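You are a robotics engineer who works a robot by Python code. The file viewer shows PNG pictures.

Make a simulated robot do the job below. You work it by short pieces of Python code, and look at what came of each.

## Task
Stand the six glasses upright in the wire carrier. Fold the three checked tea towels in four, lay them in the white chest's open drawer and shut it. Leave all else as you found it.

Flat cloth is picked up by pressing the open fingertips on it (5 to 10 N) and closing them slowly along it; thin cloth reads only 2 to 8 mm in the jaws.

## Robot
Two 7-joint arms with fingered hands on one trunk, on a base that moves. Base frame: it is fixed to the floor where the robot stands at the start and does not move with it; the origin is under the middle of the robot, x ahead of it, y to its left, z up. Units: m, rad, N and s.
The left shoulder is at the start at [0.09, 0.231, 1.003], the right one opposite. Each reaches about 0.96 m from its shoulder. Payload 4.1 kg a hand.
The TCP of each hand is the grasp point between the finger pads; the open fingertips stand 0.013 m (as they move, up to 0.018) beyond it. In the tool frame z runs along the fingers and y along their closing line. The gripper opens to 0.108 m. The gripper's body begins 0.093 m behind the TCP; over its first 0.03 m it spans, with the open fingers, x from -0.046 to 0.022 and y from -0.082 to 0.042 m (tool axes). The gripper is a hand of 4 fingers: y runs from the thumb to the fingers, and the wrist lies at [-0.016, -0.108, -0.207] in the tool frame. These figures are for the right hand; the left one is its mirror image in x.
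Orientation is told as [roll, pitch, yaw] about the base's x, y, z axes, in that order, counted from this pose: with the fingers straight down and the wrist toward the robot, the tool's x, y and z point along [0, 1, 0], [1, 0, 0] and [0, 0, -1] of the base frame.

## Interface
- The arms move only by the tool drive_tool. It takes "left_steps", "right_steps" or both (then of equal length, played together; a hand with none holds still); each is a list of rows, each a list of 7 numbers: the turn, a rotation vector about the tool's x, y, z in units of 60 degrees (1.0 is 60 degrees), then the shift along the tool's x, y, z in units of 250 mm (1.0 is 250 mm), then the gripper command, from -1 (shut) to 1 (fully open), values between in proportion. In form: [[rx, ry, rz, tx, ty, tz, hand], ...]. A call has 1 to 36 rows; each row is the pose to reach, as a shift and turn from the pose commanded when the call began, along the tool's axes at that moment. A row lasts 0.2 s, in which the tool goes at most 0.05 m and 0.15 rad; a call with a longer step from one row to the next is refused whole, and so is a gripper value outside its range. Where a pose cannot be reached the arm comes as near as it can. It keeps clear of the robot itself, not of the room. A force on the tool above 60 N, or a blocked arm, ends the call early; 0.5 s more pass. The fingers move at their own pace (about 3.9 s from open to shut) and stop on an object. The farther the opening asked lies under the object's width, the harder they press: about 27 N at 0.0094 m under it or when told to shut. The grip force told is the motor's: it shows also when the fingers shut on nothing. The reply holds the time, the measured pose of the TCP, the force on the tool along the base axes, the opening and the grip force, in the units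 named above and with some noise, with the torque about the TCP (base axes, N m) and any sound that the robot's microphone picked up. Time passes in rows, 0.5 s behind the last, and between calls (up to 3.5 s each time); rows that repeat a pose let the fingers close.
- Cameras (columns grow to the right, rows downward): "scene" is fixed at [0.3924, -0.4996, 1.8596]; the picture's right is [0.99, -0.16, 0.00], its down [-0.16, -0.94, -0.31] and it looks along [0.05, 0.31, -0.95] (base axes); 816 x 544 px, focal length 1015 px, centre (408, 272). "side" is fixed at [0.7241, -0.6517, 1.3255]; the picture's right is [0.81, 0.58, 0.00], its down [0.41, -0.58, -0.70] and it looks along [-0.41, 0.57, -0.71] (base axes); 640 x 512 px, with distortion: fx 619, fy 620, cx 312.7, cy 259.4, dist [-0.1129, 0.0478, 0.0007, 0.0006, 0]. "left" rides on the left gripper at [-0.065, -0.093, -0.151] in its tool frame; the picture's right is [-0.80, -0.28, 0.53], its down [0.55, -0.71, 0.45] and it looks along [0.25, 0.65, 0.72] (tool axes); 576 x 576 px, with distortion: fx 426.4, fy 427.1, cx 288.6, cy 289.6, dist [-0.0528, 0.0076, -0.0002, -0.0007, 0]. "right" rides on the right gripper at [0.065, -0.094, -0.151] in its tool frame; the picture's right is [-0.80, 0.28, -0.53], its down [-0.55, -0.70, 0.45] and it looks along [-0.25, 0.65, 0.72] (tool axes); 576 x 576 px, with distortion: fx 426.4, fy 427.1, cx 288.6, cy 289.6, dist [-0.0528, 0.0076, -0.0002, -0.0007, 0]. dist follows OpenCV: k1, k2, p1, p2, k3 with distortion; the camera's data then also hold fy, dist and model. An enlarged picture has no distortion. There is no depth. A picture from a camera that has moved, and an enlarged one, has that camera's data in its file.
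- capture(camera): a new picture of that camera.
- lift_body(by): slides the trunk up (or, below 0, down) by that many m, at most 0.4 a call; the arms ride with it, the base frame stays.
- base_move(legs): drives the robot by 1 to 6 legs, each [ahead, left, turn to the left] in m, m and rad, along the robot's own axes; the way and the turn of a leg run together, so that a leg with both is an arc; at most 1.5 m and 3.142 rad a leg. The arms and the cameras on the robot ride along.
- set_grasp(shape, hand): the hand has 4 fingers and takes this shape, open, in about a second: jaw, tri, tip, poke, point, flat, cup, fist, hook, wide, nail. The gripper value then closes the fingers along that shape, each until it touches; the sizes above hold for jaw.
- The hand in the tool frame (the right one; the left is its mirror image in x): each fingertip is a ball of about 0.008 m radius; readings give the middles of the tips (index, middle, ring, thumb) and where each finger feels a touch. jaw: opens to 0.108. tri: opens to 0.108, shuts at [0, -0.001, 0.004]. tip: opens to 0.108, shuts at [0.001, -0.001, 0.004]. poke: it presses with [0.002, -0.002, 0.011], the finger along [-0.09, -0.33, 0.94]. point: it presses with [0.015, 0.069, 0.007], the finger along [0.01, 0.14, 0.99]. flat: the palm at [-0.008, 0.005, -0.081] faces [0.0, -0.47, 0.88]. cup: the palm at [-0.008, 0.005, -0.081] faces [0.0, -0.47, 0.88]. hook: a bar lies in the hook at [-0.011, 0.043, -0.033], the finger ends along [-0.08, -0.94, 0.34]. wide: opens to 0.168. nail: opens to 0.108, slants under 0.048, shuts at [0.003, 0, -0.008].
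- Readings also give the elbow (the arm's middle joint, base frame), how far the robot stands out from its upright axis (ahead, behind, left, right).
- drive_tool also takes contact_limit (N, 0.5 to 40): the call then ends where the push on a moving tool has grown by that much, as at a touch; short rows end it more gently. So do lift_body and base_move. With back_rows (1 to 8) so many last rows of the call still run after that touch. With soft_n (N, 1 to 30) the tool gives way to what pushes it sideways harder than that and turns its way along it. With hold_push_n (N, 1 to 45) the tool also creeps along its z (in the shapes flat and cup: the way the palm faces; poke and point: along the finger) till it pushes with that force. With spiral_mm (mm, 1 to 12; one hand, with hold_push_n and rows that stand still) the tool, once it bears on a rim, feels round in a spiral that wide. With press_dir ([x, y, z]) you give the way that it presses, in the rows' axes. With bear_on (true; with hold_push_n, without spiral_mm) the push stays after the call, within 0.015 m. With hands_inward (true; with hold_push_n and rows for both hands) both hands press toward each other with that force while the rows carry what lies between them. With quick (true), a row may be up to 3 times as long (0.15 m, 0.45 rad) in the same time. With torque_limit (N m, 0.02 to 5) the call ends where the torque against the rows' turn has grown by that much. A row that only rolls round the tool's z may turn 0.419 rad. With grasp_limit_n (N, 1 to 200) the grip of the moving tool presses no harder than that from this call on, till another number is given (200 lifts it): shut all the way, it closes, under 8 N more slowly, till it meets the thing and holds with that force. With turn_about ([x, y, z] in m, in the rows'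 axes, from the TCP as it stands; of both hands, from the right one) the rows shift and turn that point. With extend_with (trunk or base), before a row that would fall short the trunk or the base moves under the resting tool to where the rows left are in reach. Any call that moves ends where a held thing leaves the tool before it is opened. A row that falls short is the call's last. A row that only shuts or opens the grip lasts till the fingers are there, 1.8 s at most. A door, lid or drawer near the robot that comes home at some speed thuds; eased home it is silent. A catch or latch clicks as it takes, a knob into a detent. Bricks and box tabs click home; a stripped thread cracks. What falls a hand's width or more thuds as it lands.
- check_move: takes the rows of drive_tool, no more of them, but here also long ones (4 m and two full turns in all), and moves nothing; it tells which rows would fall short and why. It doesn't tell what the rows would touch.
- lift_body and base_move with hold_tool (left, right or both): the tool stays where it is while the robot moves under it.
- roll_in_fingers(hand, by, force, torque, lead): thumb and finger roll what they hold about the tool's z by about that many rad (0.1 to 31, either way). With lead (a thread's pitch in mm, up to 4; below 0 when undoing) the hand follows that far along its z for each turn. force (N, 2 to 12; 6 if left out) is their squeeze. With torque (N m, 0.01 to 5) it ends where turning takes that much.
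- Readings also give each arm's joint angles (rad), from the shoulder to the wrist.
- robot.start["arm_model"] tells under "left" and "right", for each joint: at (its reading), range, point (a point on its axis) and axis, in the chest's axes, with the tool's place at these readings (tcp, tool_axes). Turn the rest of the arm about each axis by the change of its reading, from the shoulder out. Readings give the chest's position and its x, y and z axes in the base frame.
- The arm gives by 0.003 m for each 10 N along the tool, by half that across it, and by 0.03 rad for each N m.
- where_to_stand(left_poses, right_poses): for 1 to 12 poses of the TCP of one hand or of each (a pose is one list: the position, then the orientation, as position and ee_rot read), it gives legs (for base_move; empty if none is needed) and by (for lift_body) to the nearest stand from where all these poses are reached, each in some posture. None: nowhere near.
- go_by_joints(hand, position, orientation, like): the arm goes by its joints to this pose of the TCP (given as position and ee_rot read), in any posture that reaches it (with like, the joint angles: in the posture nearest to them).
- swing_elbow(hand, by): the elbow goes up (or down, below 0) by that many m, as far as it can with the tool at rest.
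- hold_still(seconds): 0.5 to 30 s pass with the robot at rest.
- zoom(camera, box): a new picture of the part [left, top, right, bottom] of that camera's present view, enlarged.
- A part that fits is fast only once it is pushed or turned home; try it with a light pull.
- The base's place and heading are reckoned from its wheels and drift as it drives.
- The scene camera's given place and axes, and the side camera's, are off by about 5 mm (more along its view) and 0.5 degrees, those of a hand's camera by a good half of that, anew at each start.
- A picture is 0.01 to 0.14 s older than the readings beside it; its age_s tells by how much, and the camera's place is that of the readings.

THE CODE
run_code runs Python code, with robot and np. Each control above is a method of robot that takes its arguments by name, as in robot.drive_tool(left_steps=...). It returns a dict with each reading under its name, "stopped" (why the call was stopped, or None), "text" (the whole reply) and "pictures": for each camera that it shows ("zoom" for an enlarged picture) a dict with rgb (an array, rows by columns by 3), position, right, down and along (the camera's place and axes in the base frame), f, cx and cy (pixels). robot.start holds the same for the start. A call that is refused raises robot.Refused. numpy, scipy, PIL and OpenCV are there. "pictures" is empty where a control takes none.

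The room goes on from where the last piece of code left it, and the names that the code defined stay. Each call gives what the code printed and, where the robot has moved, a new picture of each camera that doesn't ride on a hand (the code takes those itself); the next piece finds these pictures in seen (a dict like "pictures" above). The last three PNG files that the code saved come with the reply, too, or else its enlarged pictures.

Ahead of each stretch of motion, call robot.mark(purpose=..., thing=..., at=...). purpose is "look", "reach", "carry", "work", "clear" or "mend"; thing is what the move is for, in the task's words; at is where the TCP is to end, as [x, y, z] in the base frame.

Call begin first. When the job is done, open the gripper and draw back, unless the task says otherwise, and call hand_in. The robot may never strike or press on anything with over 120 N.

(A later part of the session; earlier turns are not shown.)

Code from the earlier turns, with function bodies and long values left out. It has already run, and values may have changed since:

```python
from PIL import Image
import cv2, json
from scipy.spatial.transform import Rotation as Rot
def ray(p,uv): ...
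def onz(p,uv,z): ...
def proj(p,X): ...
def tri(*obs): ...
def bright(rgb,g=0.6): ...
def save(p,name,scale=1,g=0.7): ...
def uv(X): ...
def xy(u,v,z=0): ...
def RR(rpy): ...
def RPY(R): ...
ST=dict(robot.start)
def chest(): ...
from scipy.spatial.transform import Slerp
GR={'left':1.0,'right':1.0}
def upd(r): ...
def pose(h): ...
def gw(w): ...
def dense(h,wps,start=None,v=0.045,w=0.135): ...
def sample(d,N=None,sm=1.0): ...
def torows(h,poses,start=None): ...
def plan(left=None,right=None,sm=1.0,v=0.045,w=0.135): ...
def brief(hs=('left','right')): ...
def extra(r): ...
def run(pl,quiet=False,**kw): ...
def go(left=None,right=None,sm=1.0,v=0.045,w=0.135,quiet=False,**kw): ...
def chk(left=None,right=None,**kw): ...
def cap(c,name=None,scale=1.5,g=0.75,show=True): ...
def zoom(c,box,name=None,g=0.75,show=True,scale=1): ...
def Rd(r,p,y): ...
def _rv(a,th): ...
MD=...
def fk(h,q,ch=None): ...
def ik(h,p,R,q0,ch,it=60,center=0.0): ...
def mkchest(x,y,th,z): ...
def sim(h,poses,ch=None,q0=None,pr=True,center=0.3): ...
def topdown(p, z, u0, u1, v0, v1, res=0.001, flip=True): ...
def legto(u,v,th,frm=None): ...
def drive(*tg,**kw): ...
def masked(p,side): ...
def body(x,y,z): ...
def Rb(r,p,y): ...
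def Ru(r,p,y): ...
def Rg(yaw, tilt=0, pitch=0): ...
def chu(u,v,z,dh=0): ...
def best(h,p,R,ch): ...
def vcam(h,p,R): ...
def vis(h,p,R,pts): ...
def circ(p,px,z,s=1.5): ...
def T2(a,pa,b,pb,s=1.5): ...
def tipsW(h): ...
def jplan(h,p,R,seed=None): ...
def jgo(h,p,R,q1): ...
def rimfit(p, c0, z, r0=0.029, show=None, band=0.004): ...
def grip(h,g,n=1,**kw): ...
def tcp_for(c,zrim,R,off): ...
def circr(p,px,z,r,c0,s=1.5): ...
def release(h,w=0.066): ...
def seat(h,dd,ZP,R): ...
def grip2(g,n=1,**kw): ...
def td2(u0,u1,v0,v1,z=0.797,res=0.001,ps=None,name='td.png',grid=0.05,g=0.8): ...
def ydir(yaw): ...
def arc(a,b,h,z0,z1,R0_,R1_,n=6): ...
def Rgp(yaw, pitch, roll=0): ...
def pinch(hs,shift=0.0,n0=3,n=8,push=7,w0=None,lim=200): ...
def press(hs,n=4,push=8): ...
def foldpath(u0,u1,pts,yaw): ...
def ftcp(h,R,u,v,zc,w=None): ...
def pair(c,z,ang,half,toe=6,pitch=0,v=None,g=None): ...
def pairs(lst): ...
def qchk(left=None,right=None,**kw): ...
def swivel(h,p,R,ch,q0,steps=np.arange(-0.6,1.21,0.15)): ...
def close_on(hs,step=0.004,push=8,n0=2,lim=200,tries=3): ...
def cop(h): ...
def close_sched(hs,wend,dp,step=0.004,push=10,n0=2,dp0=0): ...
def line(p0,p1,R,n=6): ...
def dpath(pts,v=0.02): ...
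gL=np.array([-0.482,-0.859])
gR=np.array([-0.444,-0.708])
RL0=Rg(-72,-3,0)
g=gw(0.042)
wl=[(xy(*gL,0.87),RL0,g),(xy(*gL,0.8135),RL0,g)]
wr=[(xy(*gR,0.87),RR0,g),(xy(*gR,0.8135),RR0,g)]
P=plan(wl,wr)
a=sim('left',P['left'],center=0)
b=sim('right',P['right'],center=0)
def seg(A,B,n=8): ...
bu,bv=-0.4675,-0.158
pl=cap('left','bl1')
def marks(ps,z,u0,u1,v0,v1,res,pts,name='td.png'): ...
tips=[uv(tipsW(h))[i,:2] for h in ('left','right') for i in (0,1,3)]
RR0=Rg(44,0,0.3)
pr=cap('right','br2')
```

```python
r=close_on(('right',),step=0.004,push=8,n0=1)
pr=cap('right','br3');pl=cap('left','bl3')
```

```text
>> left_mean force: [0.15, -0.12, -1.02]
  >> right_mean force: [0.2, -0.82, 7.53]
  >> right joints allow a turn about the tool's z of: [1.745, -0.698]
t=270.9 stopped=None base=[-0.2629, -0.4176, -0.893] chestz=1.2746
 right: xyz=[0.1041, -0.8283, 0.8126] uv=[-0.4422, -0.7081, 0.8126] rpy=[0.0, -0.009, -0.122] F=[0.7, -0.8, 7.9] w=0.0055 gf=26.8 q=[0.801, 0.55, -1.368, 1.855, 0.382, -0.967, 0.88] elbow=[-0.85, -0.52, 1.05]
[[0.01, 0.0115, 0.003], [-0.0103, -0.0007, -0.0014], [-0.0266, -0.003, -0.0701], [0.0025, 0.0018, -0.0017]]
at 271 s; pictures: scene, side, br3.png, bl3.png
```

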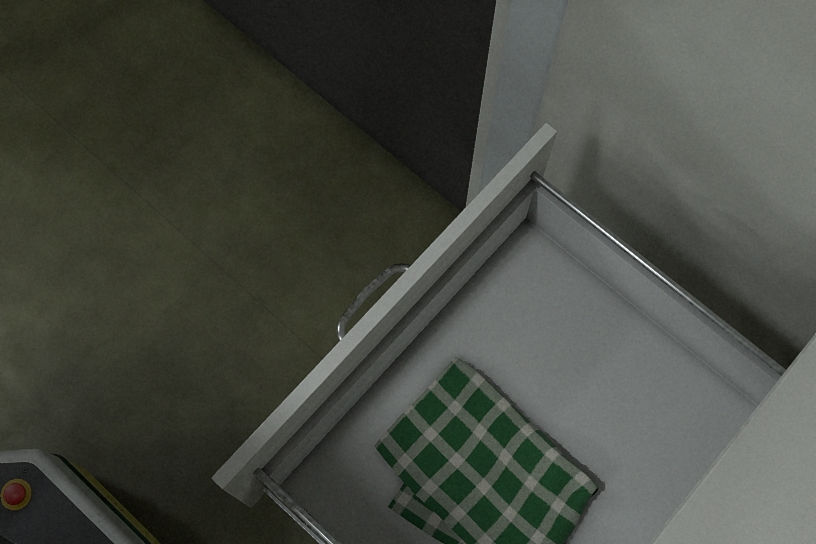

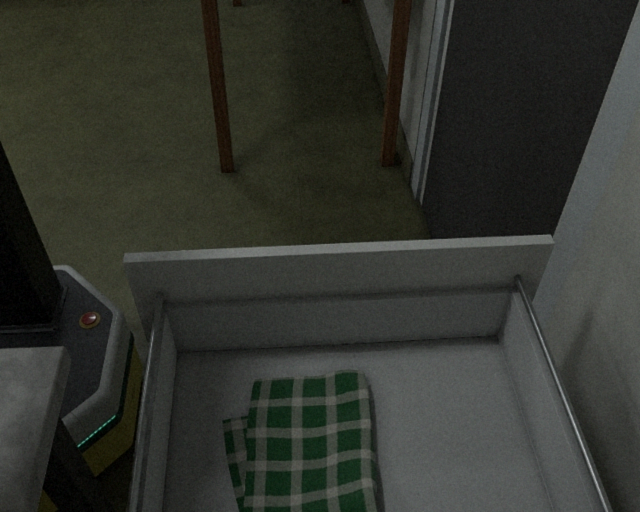

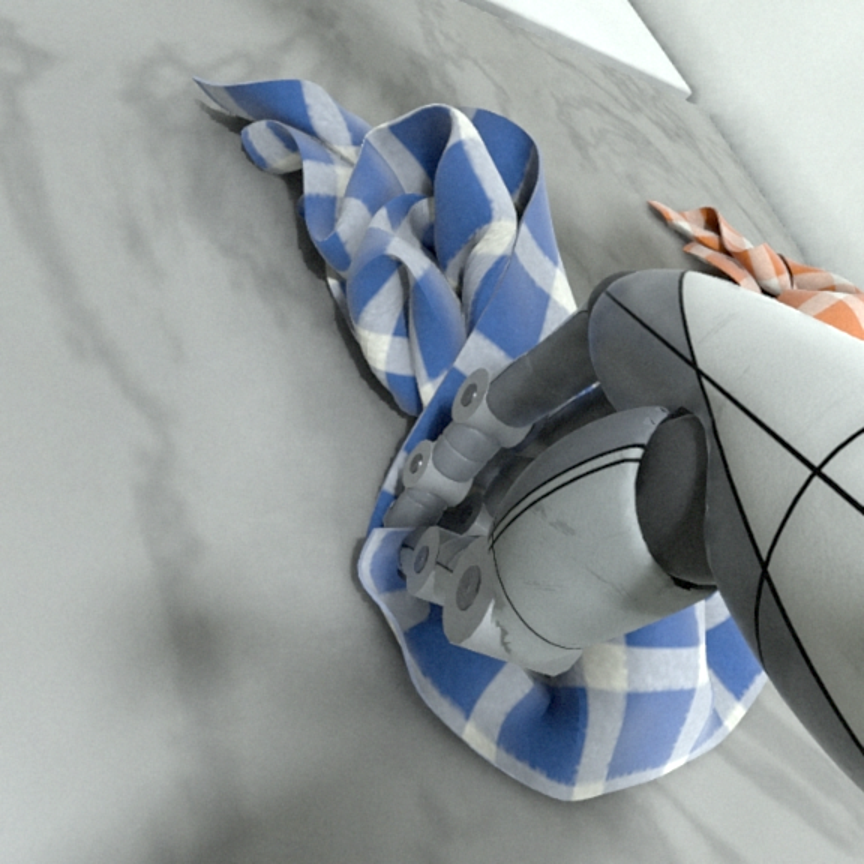

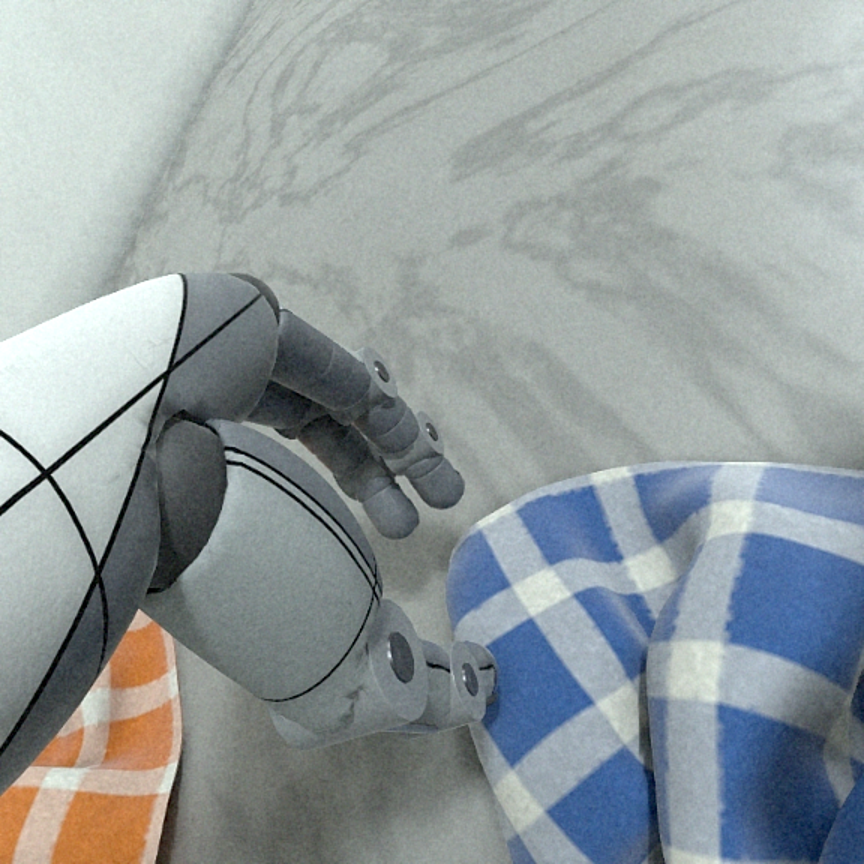

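```python
r=go(right=[(xy(-0.443,-0.706,0.825),Rg(44),-1,0.01),(xy(-0.452,-0.688,0.845),Rg(56),-1,0.02)])
pr=cap('right','br4');pl=cap('left','bl4')
tips=[uv(tipsW(h))[i,:2] for h in ('left',) for i in (0,1,3)]
marks([pl,pr],0.81,-0.57,-0.35,-0.95,-0.62,0.0005,tips)
```

```text
>> right joints allow a turn about the tool's z of: [1.571, -1.571]
t=272.3 stopped=None base=[-0.2629, -0.4176, -0.893] chestz=1.2745
 right: xyz=[0.082, -0.8216, 0.8412] uv=[-0.4551, -0.689, 0.8412] rpy=[0.002, 0.007, 0.091] F=[-0.4, -1.4, -0.3] w=0.0 gf=26.8 q=[0.888, 0.651, -1.408, 1.97, 0.555, -0.892, 0.703] elbow=[-0.88, -0.53, 1.09]
at 273 s; pictures: scene, side, br4.png, bl4.png, td.png
```

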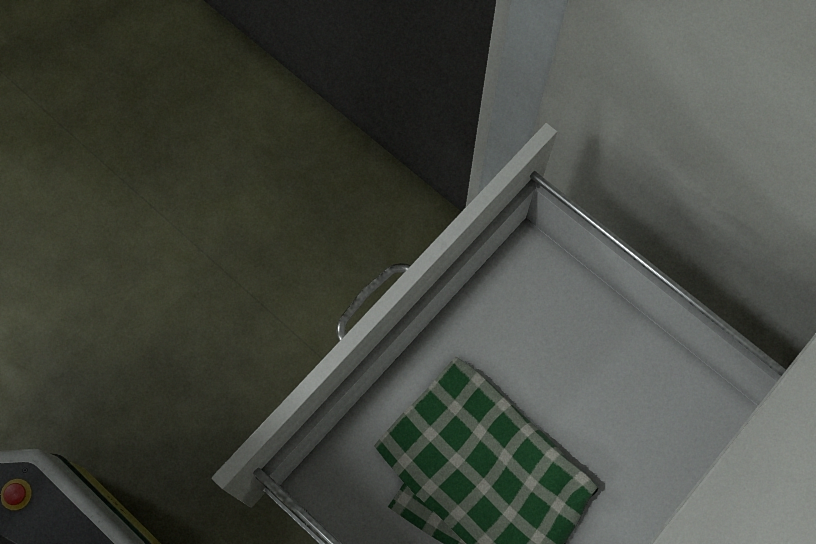

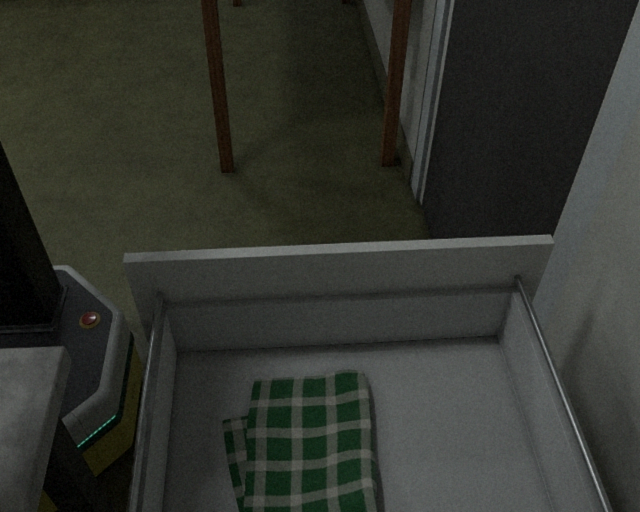

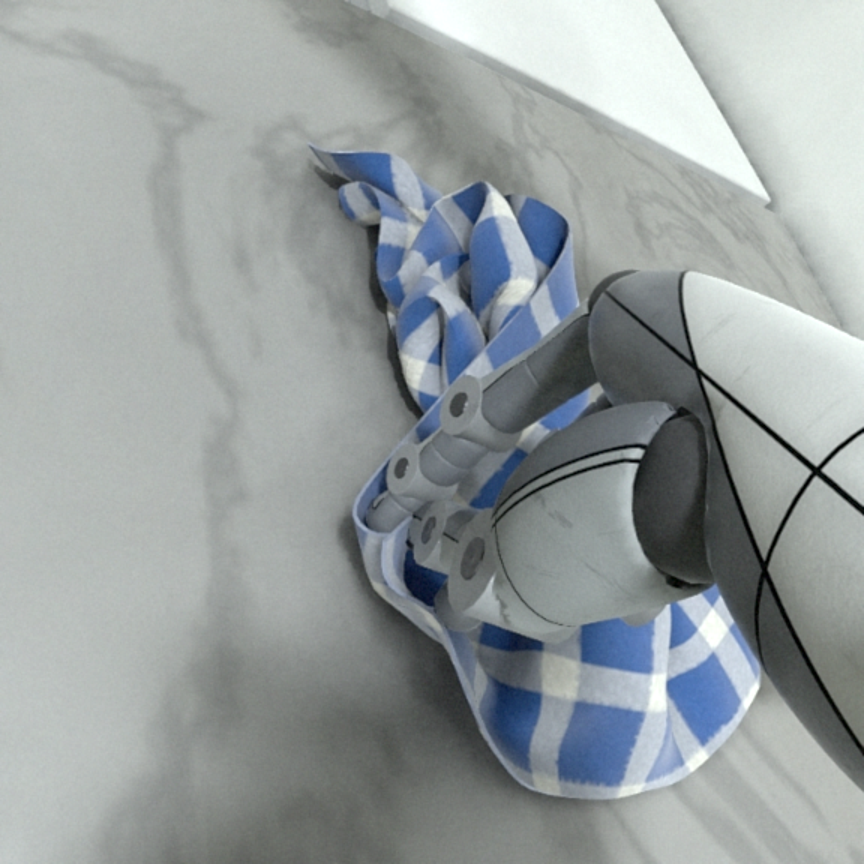

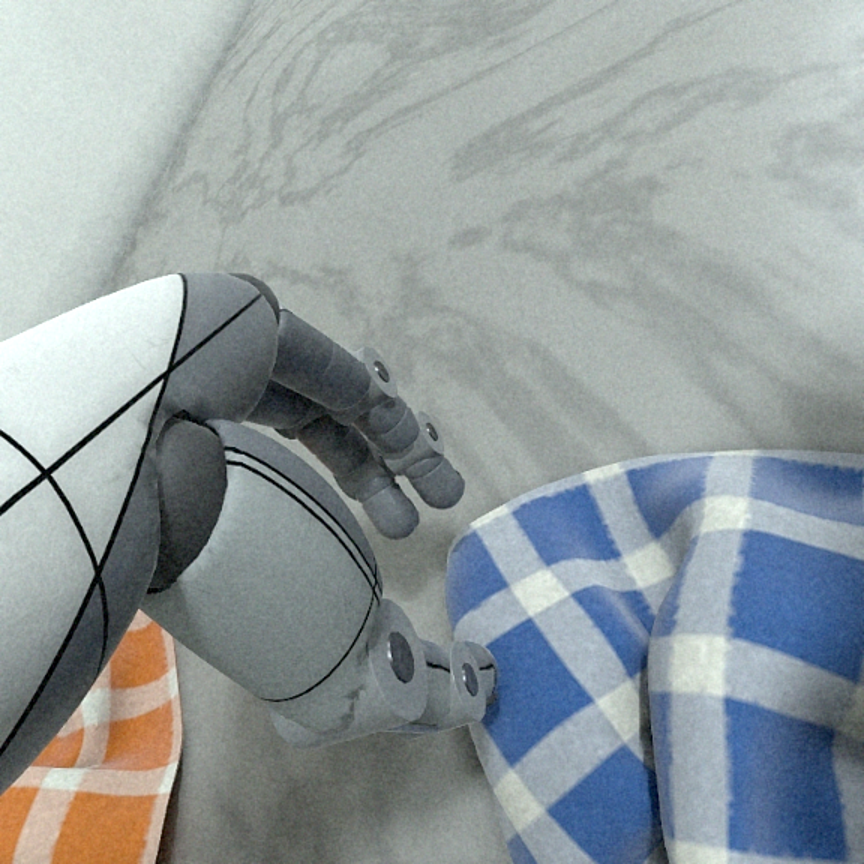

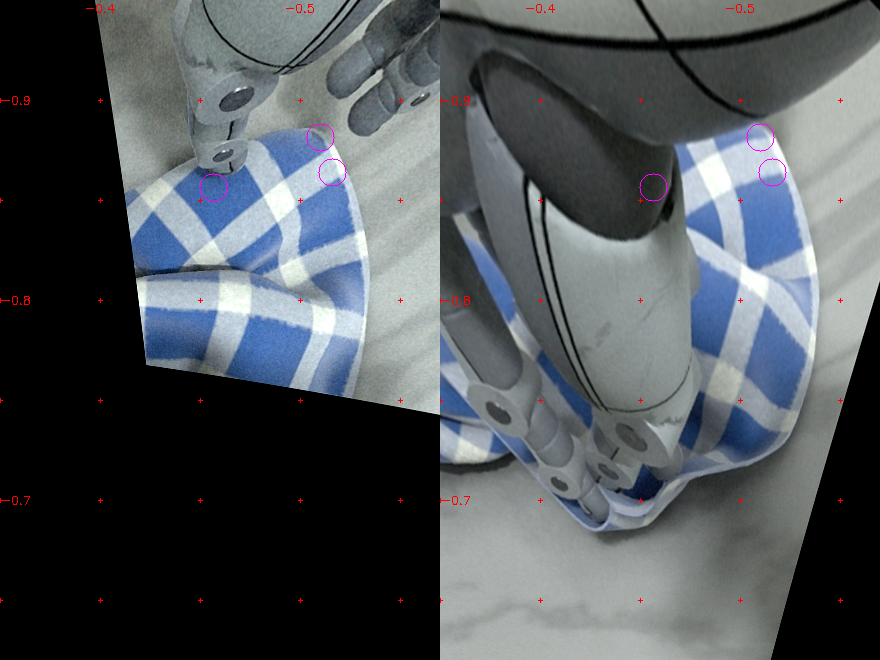

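```python
RL0=Rg(-72,0,0.3)
r=go(left=[(xy(-0.486,-0.850,0.835),RL0,g,0.02),(xy(-0.486,-0.850,0.8135),RL0,g,0.012)])
press(('left',),n=4,push=8);print(cop('left'))
pl=cap('left','bl5')
```

```text
>> left joints allow a turn about the tool's z of: [0.698, -0.698]
  >> stopped in row 4 (right hand): the held thing left the tool; the commanded pose is now the measured one
t=273.9 stopped=stopped in row 4 (right hand): the held thing left the tool; the commanded pose is now the measured one base=[-0.2629, -0.4176, -0.893] chestz=1.2746
 left: xyz=[0.1585, -0.9673, 0.8143] uv=[-0.4877, -0.8502, 0.8143] rpy=[-0.002, -0.002, -2.141] F=[-0.2, -0.8, 1.3] w=0.0418 gf=0.0 q=[1.011, 0.438, -1.194, 1.286, 1.321, -0.777, -0.342] elbow=[-0.16, -0.58, 1.11]
  >> left_mean force: [-0.73, 0.05, 6.27]
  >> right_mean force: [-0.12, -0.51, -1.87]
  >> left joints allow a turn about the tool's z of: [0.698, -0.698]
t=275.2 stopped=None base=[-0.2629, -0.4176, -0.893] chestz=1.2746
 left: xyz=[0.1581, -0.9682, 0.8135] uv=[-0.4886, -0.8507, 0.8135] rpy=[0.0, -0.007, -2.142] F=[-1.3, 0.7, 7.6] w=0.0418 gf=0.0 q=[1.009, 0.433, -1.192, 1.276, 1.328, -0.771, -0.354] elbow=[-0.16, -0.58, 1.11]
[[-0.5179, -0.8461, 0.8092], [-0.5147, -0.8639, 0.8101], [-0.4759, -0.8762, 0.8737], [-0.4591, -0.8483, 0.8103]]
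(array([-0.012,  0.01 ]), np.float64(7.6))
at 275 s; pictures: scene, side, bl5.png
```

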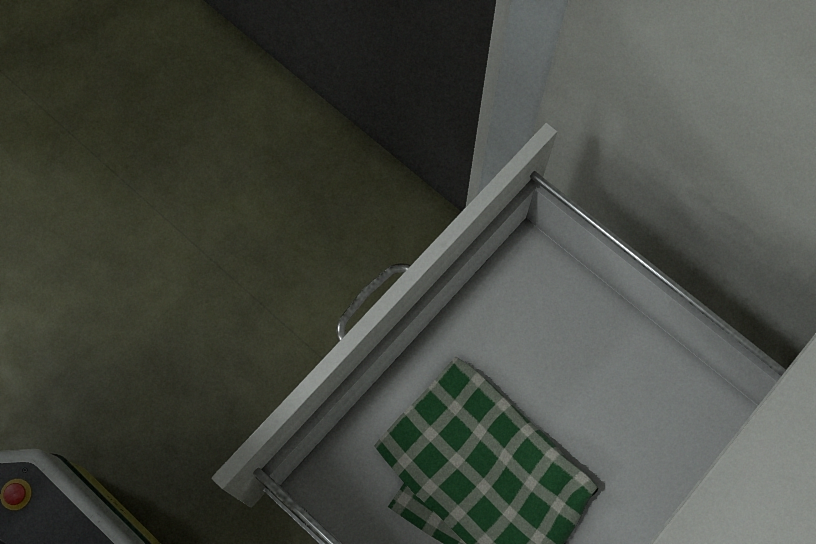

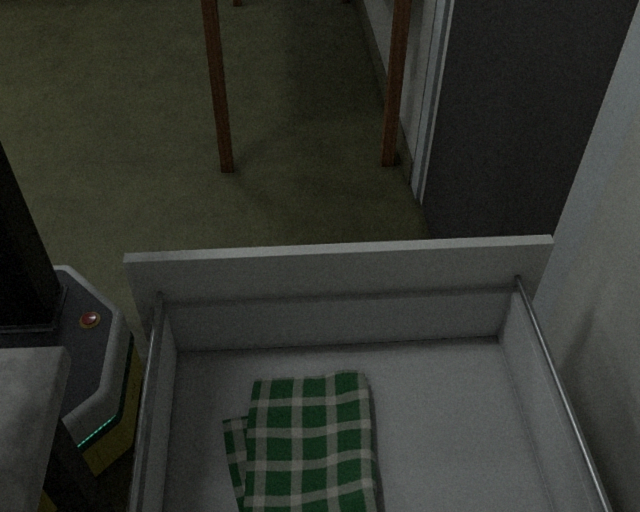

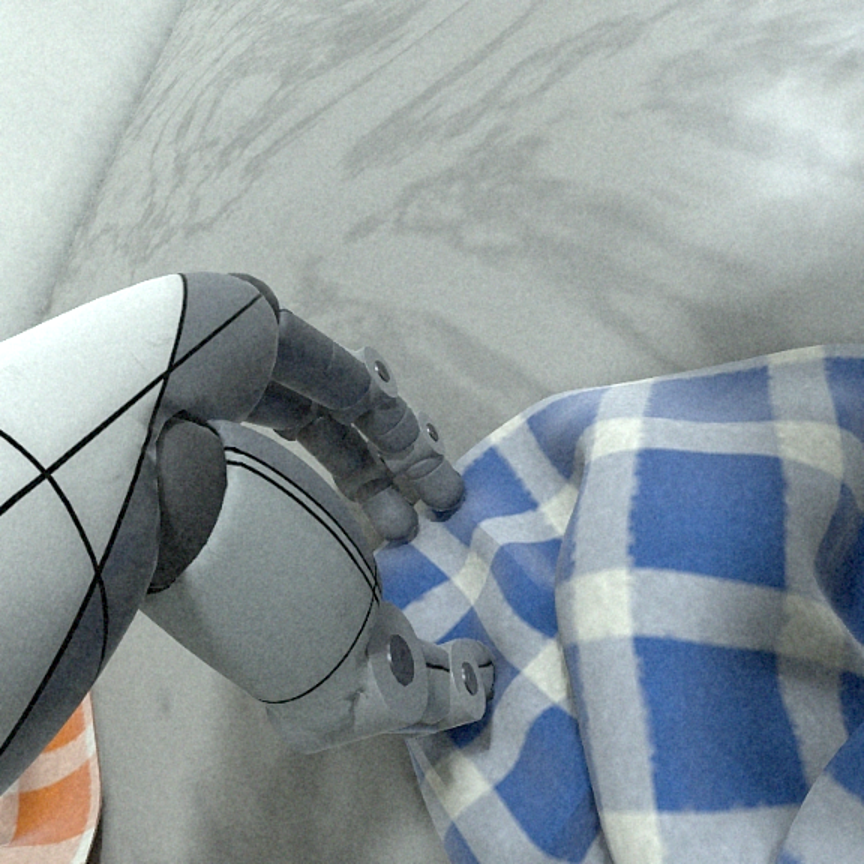

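```python
pr=cap('right','br5');print(ST['right_width'],ST['right_fingertips'],ST['right_grip_force'])
z=zoom('right',[200,280,400,480],'zr')
```

```text
0.0036 [[0.013, 0.0046, 0.0052], [-0.0098, 0.0036, 0.0024], [-0.0267, -0.0056, -0.0671], [0.0037, 0.003, -0.0051]] 3.0
at 275 s; pictures: br5.png, zr.png
```

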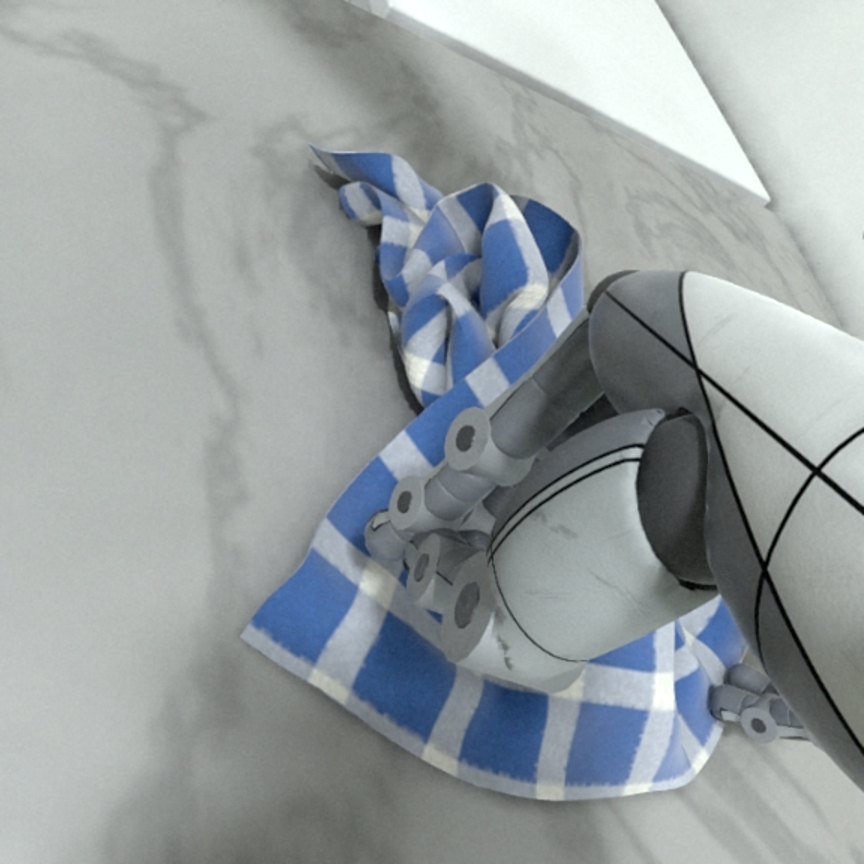

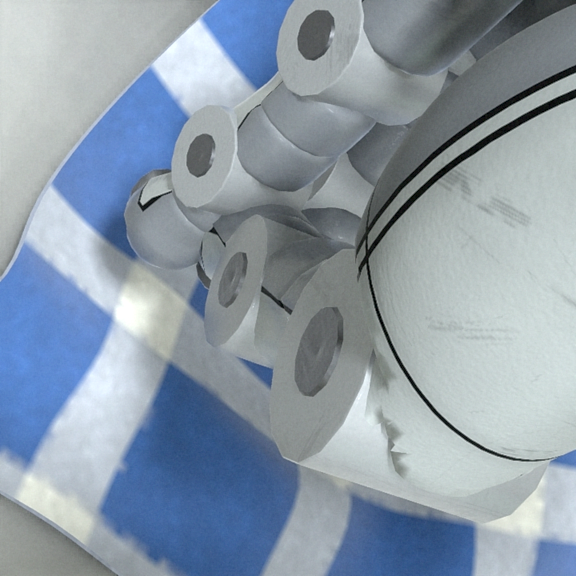

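```python
r=close_sched(('left',),0.012,-0.8,step=0.004,push=8,n0=1)
pl=cap('left','bl6')
```

```text
>> left joints allow a turn about the tool's z of: [0.698, -0.524]
t=277.6 stopped=None base=[-0.2629, -0.4176, -0.893] chestz=1.2745
 left: xyz=[0.1572, -0.9684, 0.8113] uv=[-0.4894, -0.8503, 0.8113] rpy=[-0.002, 0.003, -2.14] F=[-0.7, -0.9, 7.5] w=0.013 gf=7.1 q=[1.012, 0.426, -1.196, 1.267, 1.325, -0.778, -0.349] elbow=[-0.16, -0.58, 1.1]
left (array([-0.015,  0.019]), np.float64(7.5)) [[-0.0083, 0.0103, 0.002], [0.0093, 0.0101, 0.0021], [0.0266, -0.0076, -0.0642], [-0.0019, -0.0043, 0.0013]]
at 278 s; pictures: scene, side, bl6.png
```

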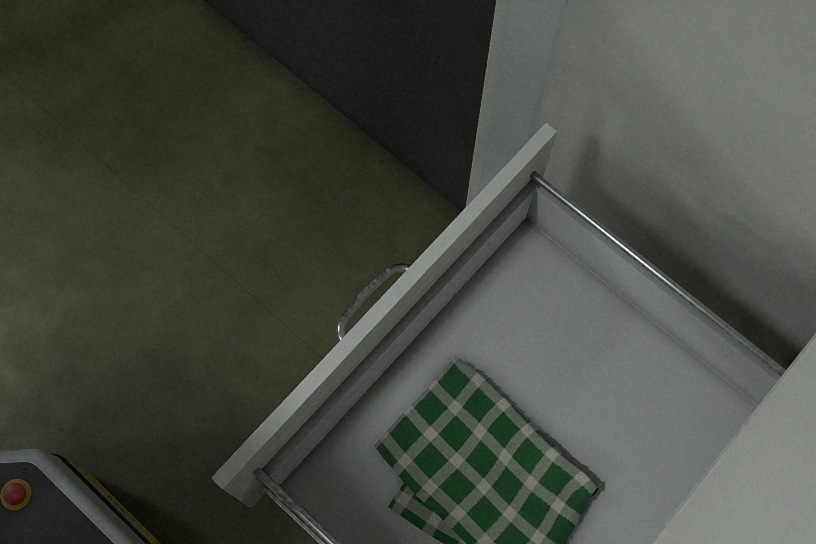

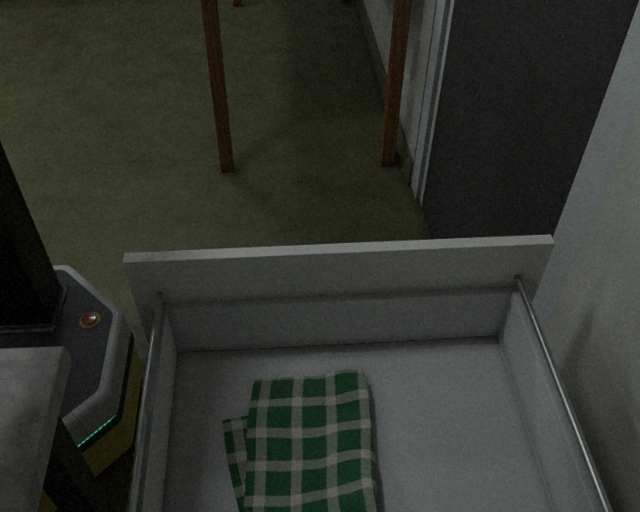

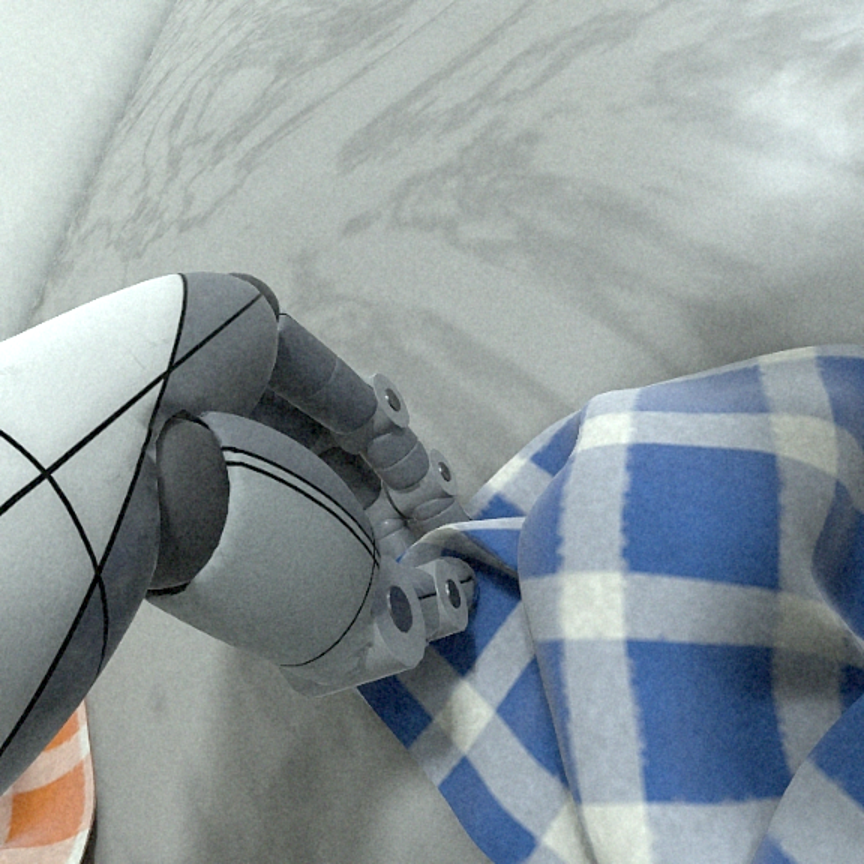

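```python
def finish(hs,lim=16,push=3,n=3):
    r=upd(robot.drive_tool(**{h+'_steps':[[0,0,0,0,0,0,-1]]*n for h in hs},grasp_limit_n=lim,**(dict(hold_push_n=push) if push else {})));extra(r)
    for h in hs: GR[h]=-1
    brief(hs)
    for h in hs: print(ST[h+'_fingertips'])
    return r
r=finish(('left',))
pr=cap('right','br6');pl=cap('left','bl7')
td2(-0.57,-0.35,-0.95,-0.62,z=0.803,res=0.0005,ps=[pr])
```

```text
>> left_mean force: [-0.65, -0.96, 4.54]
  >> right_mean force: [0.25, 1.42, -1.43]
  >> left joints allow a turn about the tool's z of: [0.698, -0.698]
t=279.1 stopped=None base=[-0.2629, -0.4176, -0.893] chestz=1.2745
 left: xyz=[0.1578, -0.9675, 0.8128] uv=[-0.4884, -0.85, 0.8128] rpy=[-0.003, 0.005, -2.14] F=[-0.6, -0.8, 3.4] w=0.0065 gf=16.4 q=[1.012, 0.431, -1.196, 1.276, 1.321, -0.784, -0.342] elbow=[-0.16, -0.58, 1.11]
[[-0.0075, 0.0093, 0.0033], [0.0104, 0.0076, 0.0036], [0.0277, -0.004, -0.0714], [-0.0019, -0.0043, 0.0013]]
at 279 s; pictures: scene, side, br6.png, bl7.png, td.png
```

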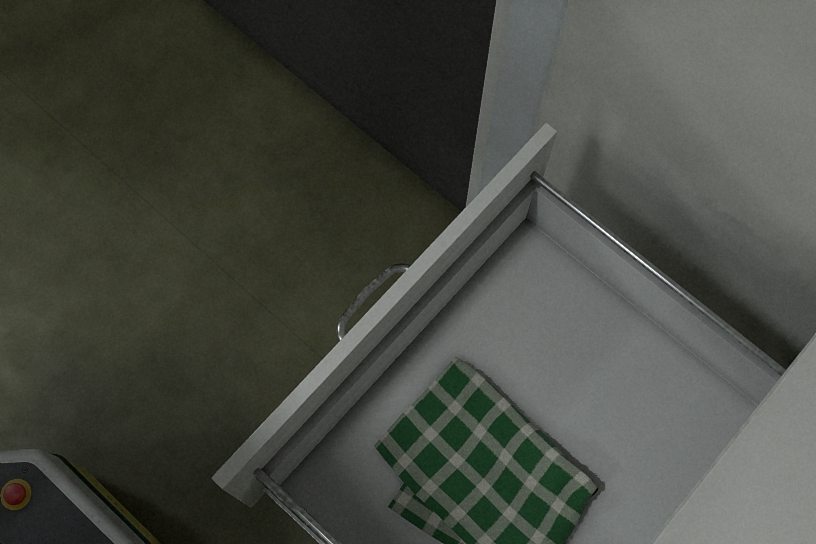

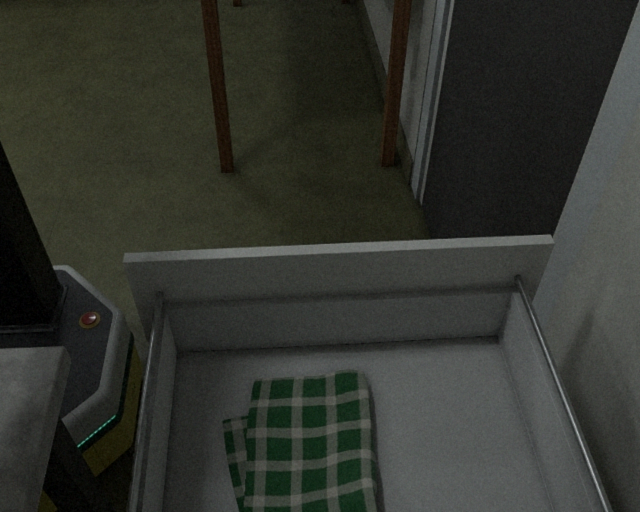

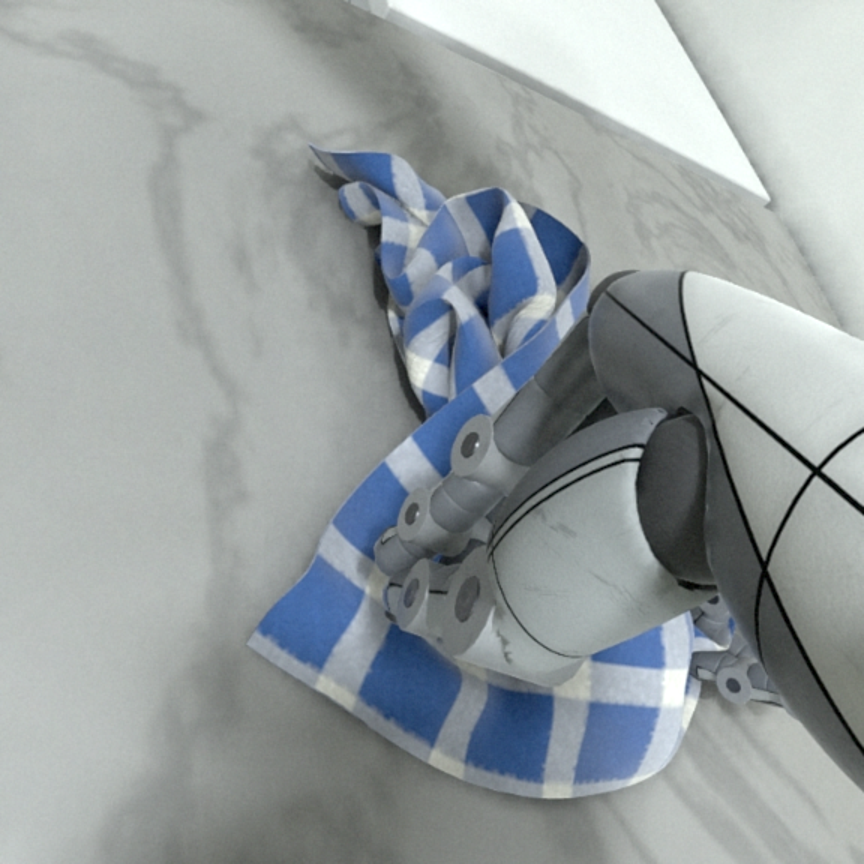

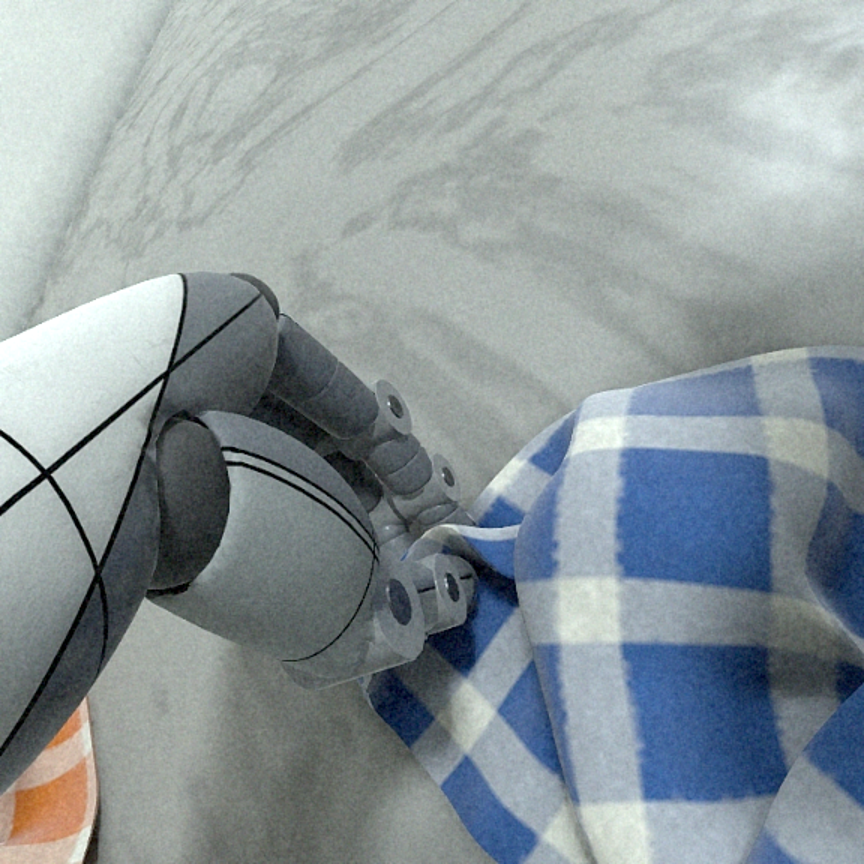

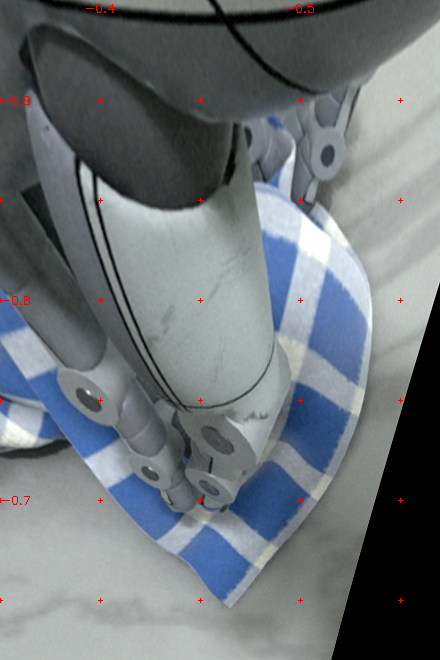

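```python
robot.mark(purpose='mend',thing='blue checked tea towel',at=list(map(float,xy(-0.452,-0.696,0.813))))
g=gw(0.052);RR0=Rg(51,0,0)
r=go(right=[(xy(-0.452,-0.696,0.838),RR0,g,0.02,8),(xy(-0.452,-0.696,0.8135),RR0,g,0.012)],quiet=True)
press(('right',),n=3,push=8);print(cop('right'))
pr=cap('right','br7')
r=close_sched(('right',),0.012,-0.8,step=0.004,push=8,n0=1)
pr=cap('right','br8')
```

```text
>> right joints allow a turn about the tool's z of: [1.745, -0.698]
  >> left_mean force: [-0.37, -1.07, 3.36]
  >> right_mean force: [-0.55, -1.16, 6.51]
  >> right joints allow a turn about the tool's z of: [1.745, -0.698]
t=283.9 stopped=None base=[-0.2629, -0.4176, -0.893] chestz=1.2746
 right: xyz=[0.0902, -0.8237, 0.8138] uv=[-0.45, -0.6958, 0.8138] rpy=[0.002, -0.003, 0.005] F=[-0.7, -1.2, 8.0] w=0.0511 gf=0.0 q=[0.82, 0.597, -1.391, 1.892, 0.461, -0.897, 0.759] elbow=[-0.86, -0.52, 1.07]
[[-0.4212, -0.7141, 0.81], [-0.434, -0.7281, 0.8092], [-0.4758, -0.7073, 0.8738], [-0.4747, -0.6724, 0.811]]
(array([0.013, 0.003]), np.float64(8.0))
  >> right joints allow a turn about the tool's z of: [1.745, -0.698]
t=286.6 stopped=None base=[-0.2629, -0.4176, -0.893] chestz=1.2746
 right: xyz=[0.0903, -0.8237, 0.812] uv=[-0.45, -0.6958, 0.812] rpy=[-0.004, 0.009, 0.007] F=[0.8, 0.7, 6.4] w=0.0118 gf=13.4 q=[0.827, 0.592, -1.396, 1.885, 0.469, -0.906, 0.756] elbow=[-0.86, -0.52, 1.07]
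right (array([0.001, 0.009]), np.float64(6.4)) [[0.0075, 0.0094, 0.002], [-0.0099, 0.0069, 0.0005], [-0.0263, -0.0065, -0.0681], [0.0037, 0.0016, -0.0033]]
at 287 s; pictures: scene, side, br7.png, br8.png
```

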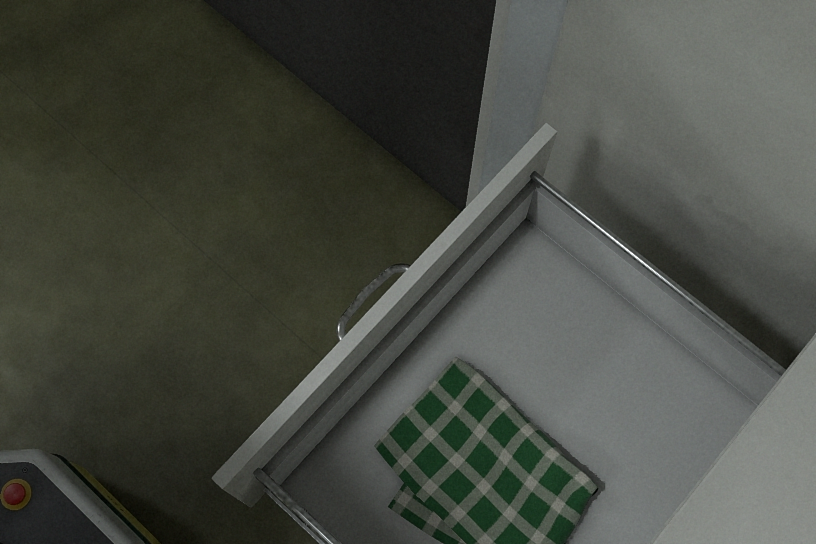

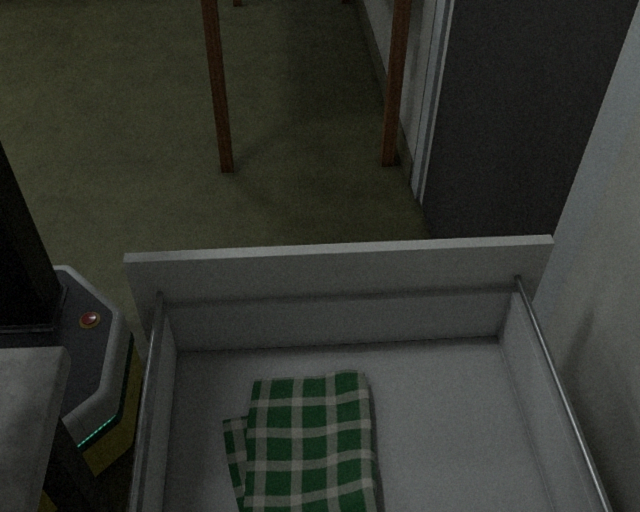

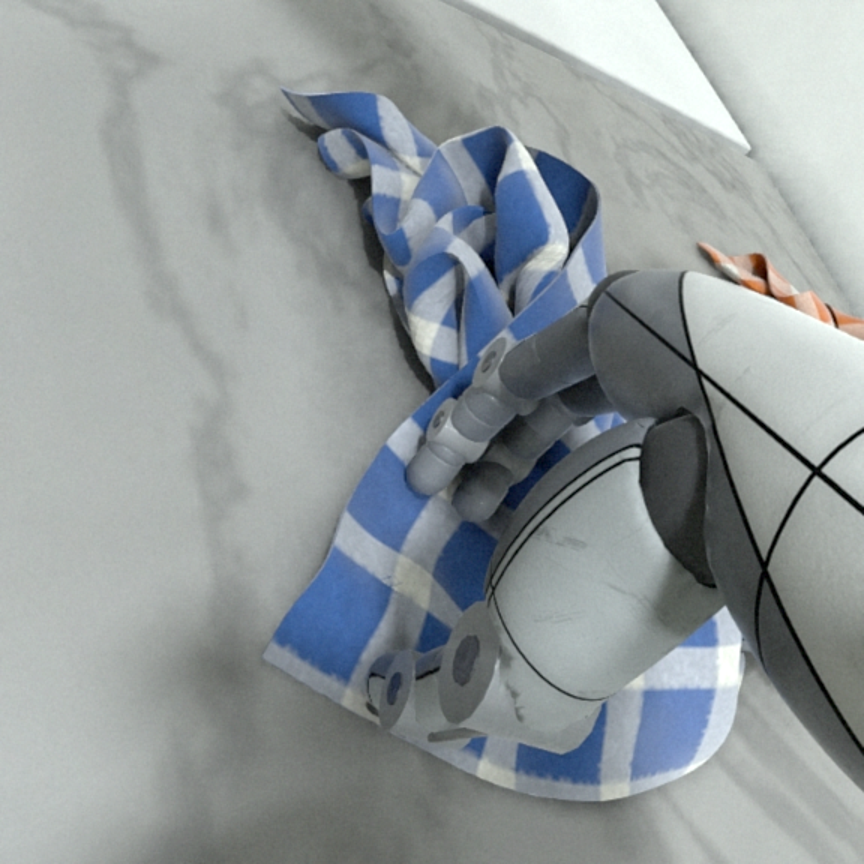

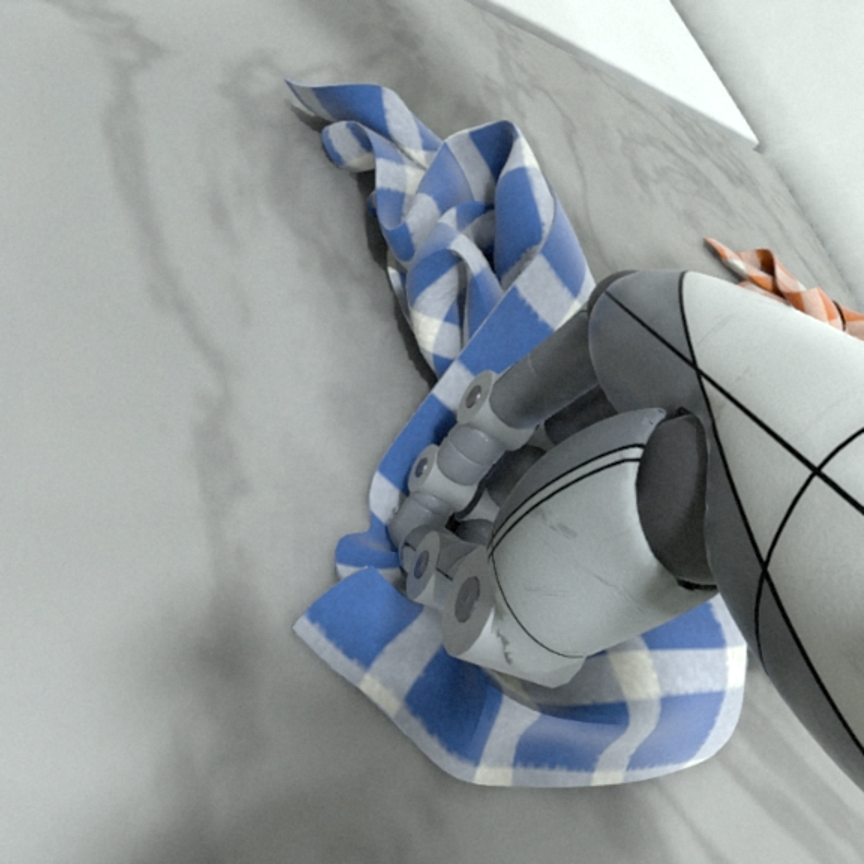

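```python
r=go(right=[(xy(-0.450,-0.696,0.83),RR0,gw(0.012),0.012),(xy(-0.452,-0.696,0.84),RR0,gw(0.052),0.02,7)])
pr=cap('right','br9')
tips=[uv(tipsW(h))[i,:2] for h in ('right',) for i in (0,1,3)]
marks([pr],0.803,-0.57,-0.35,-0.85,-0.6,0.0005,tips)
```

```text
>> right joints allow a turn about the tool's z of: [1.571, -0.698]
t=289.2 stopped=None base=[-0.2629, -0.4176, -0.893] chestz=1.2746
 right: xyz=[0.0886, -0.8254, 0.8371] uv=[-0.4524, -0.6961, 0.8371] rpy=[0.005, 0.009, -0.004] F=[0.9, 0.1, -2.7] w=0.0497 gf=0.0 q=[0.852, 0.618, -1.374, 1.946, 0.504, -0.948, 0.77] elbow=[-0.87, -0.53, 1.08]
at 289 s; pictures: scene, side, br9.png, td.png
```

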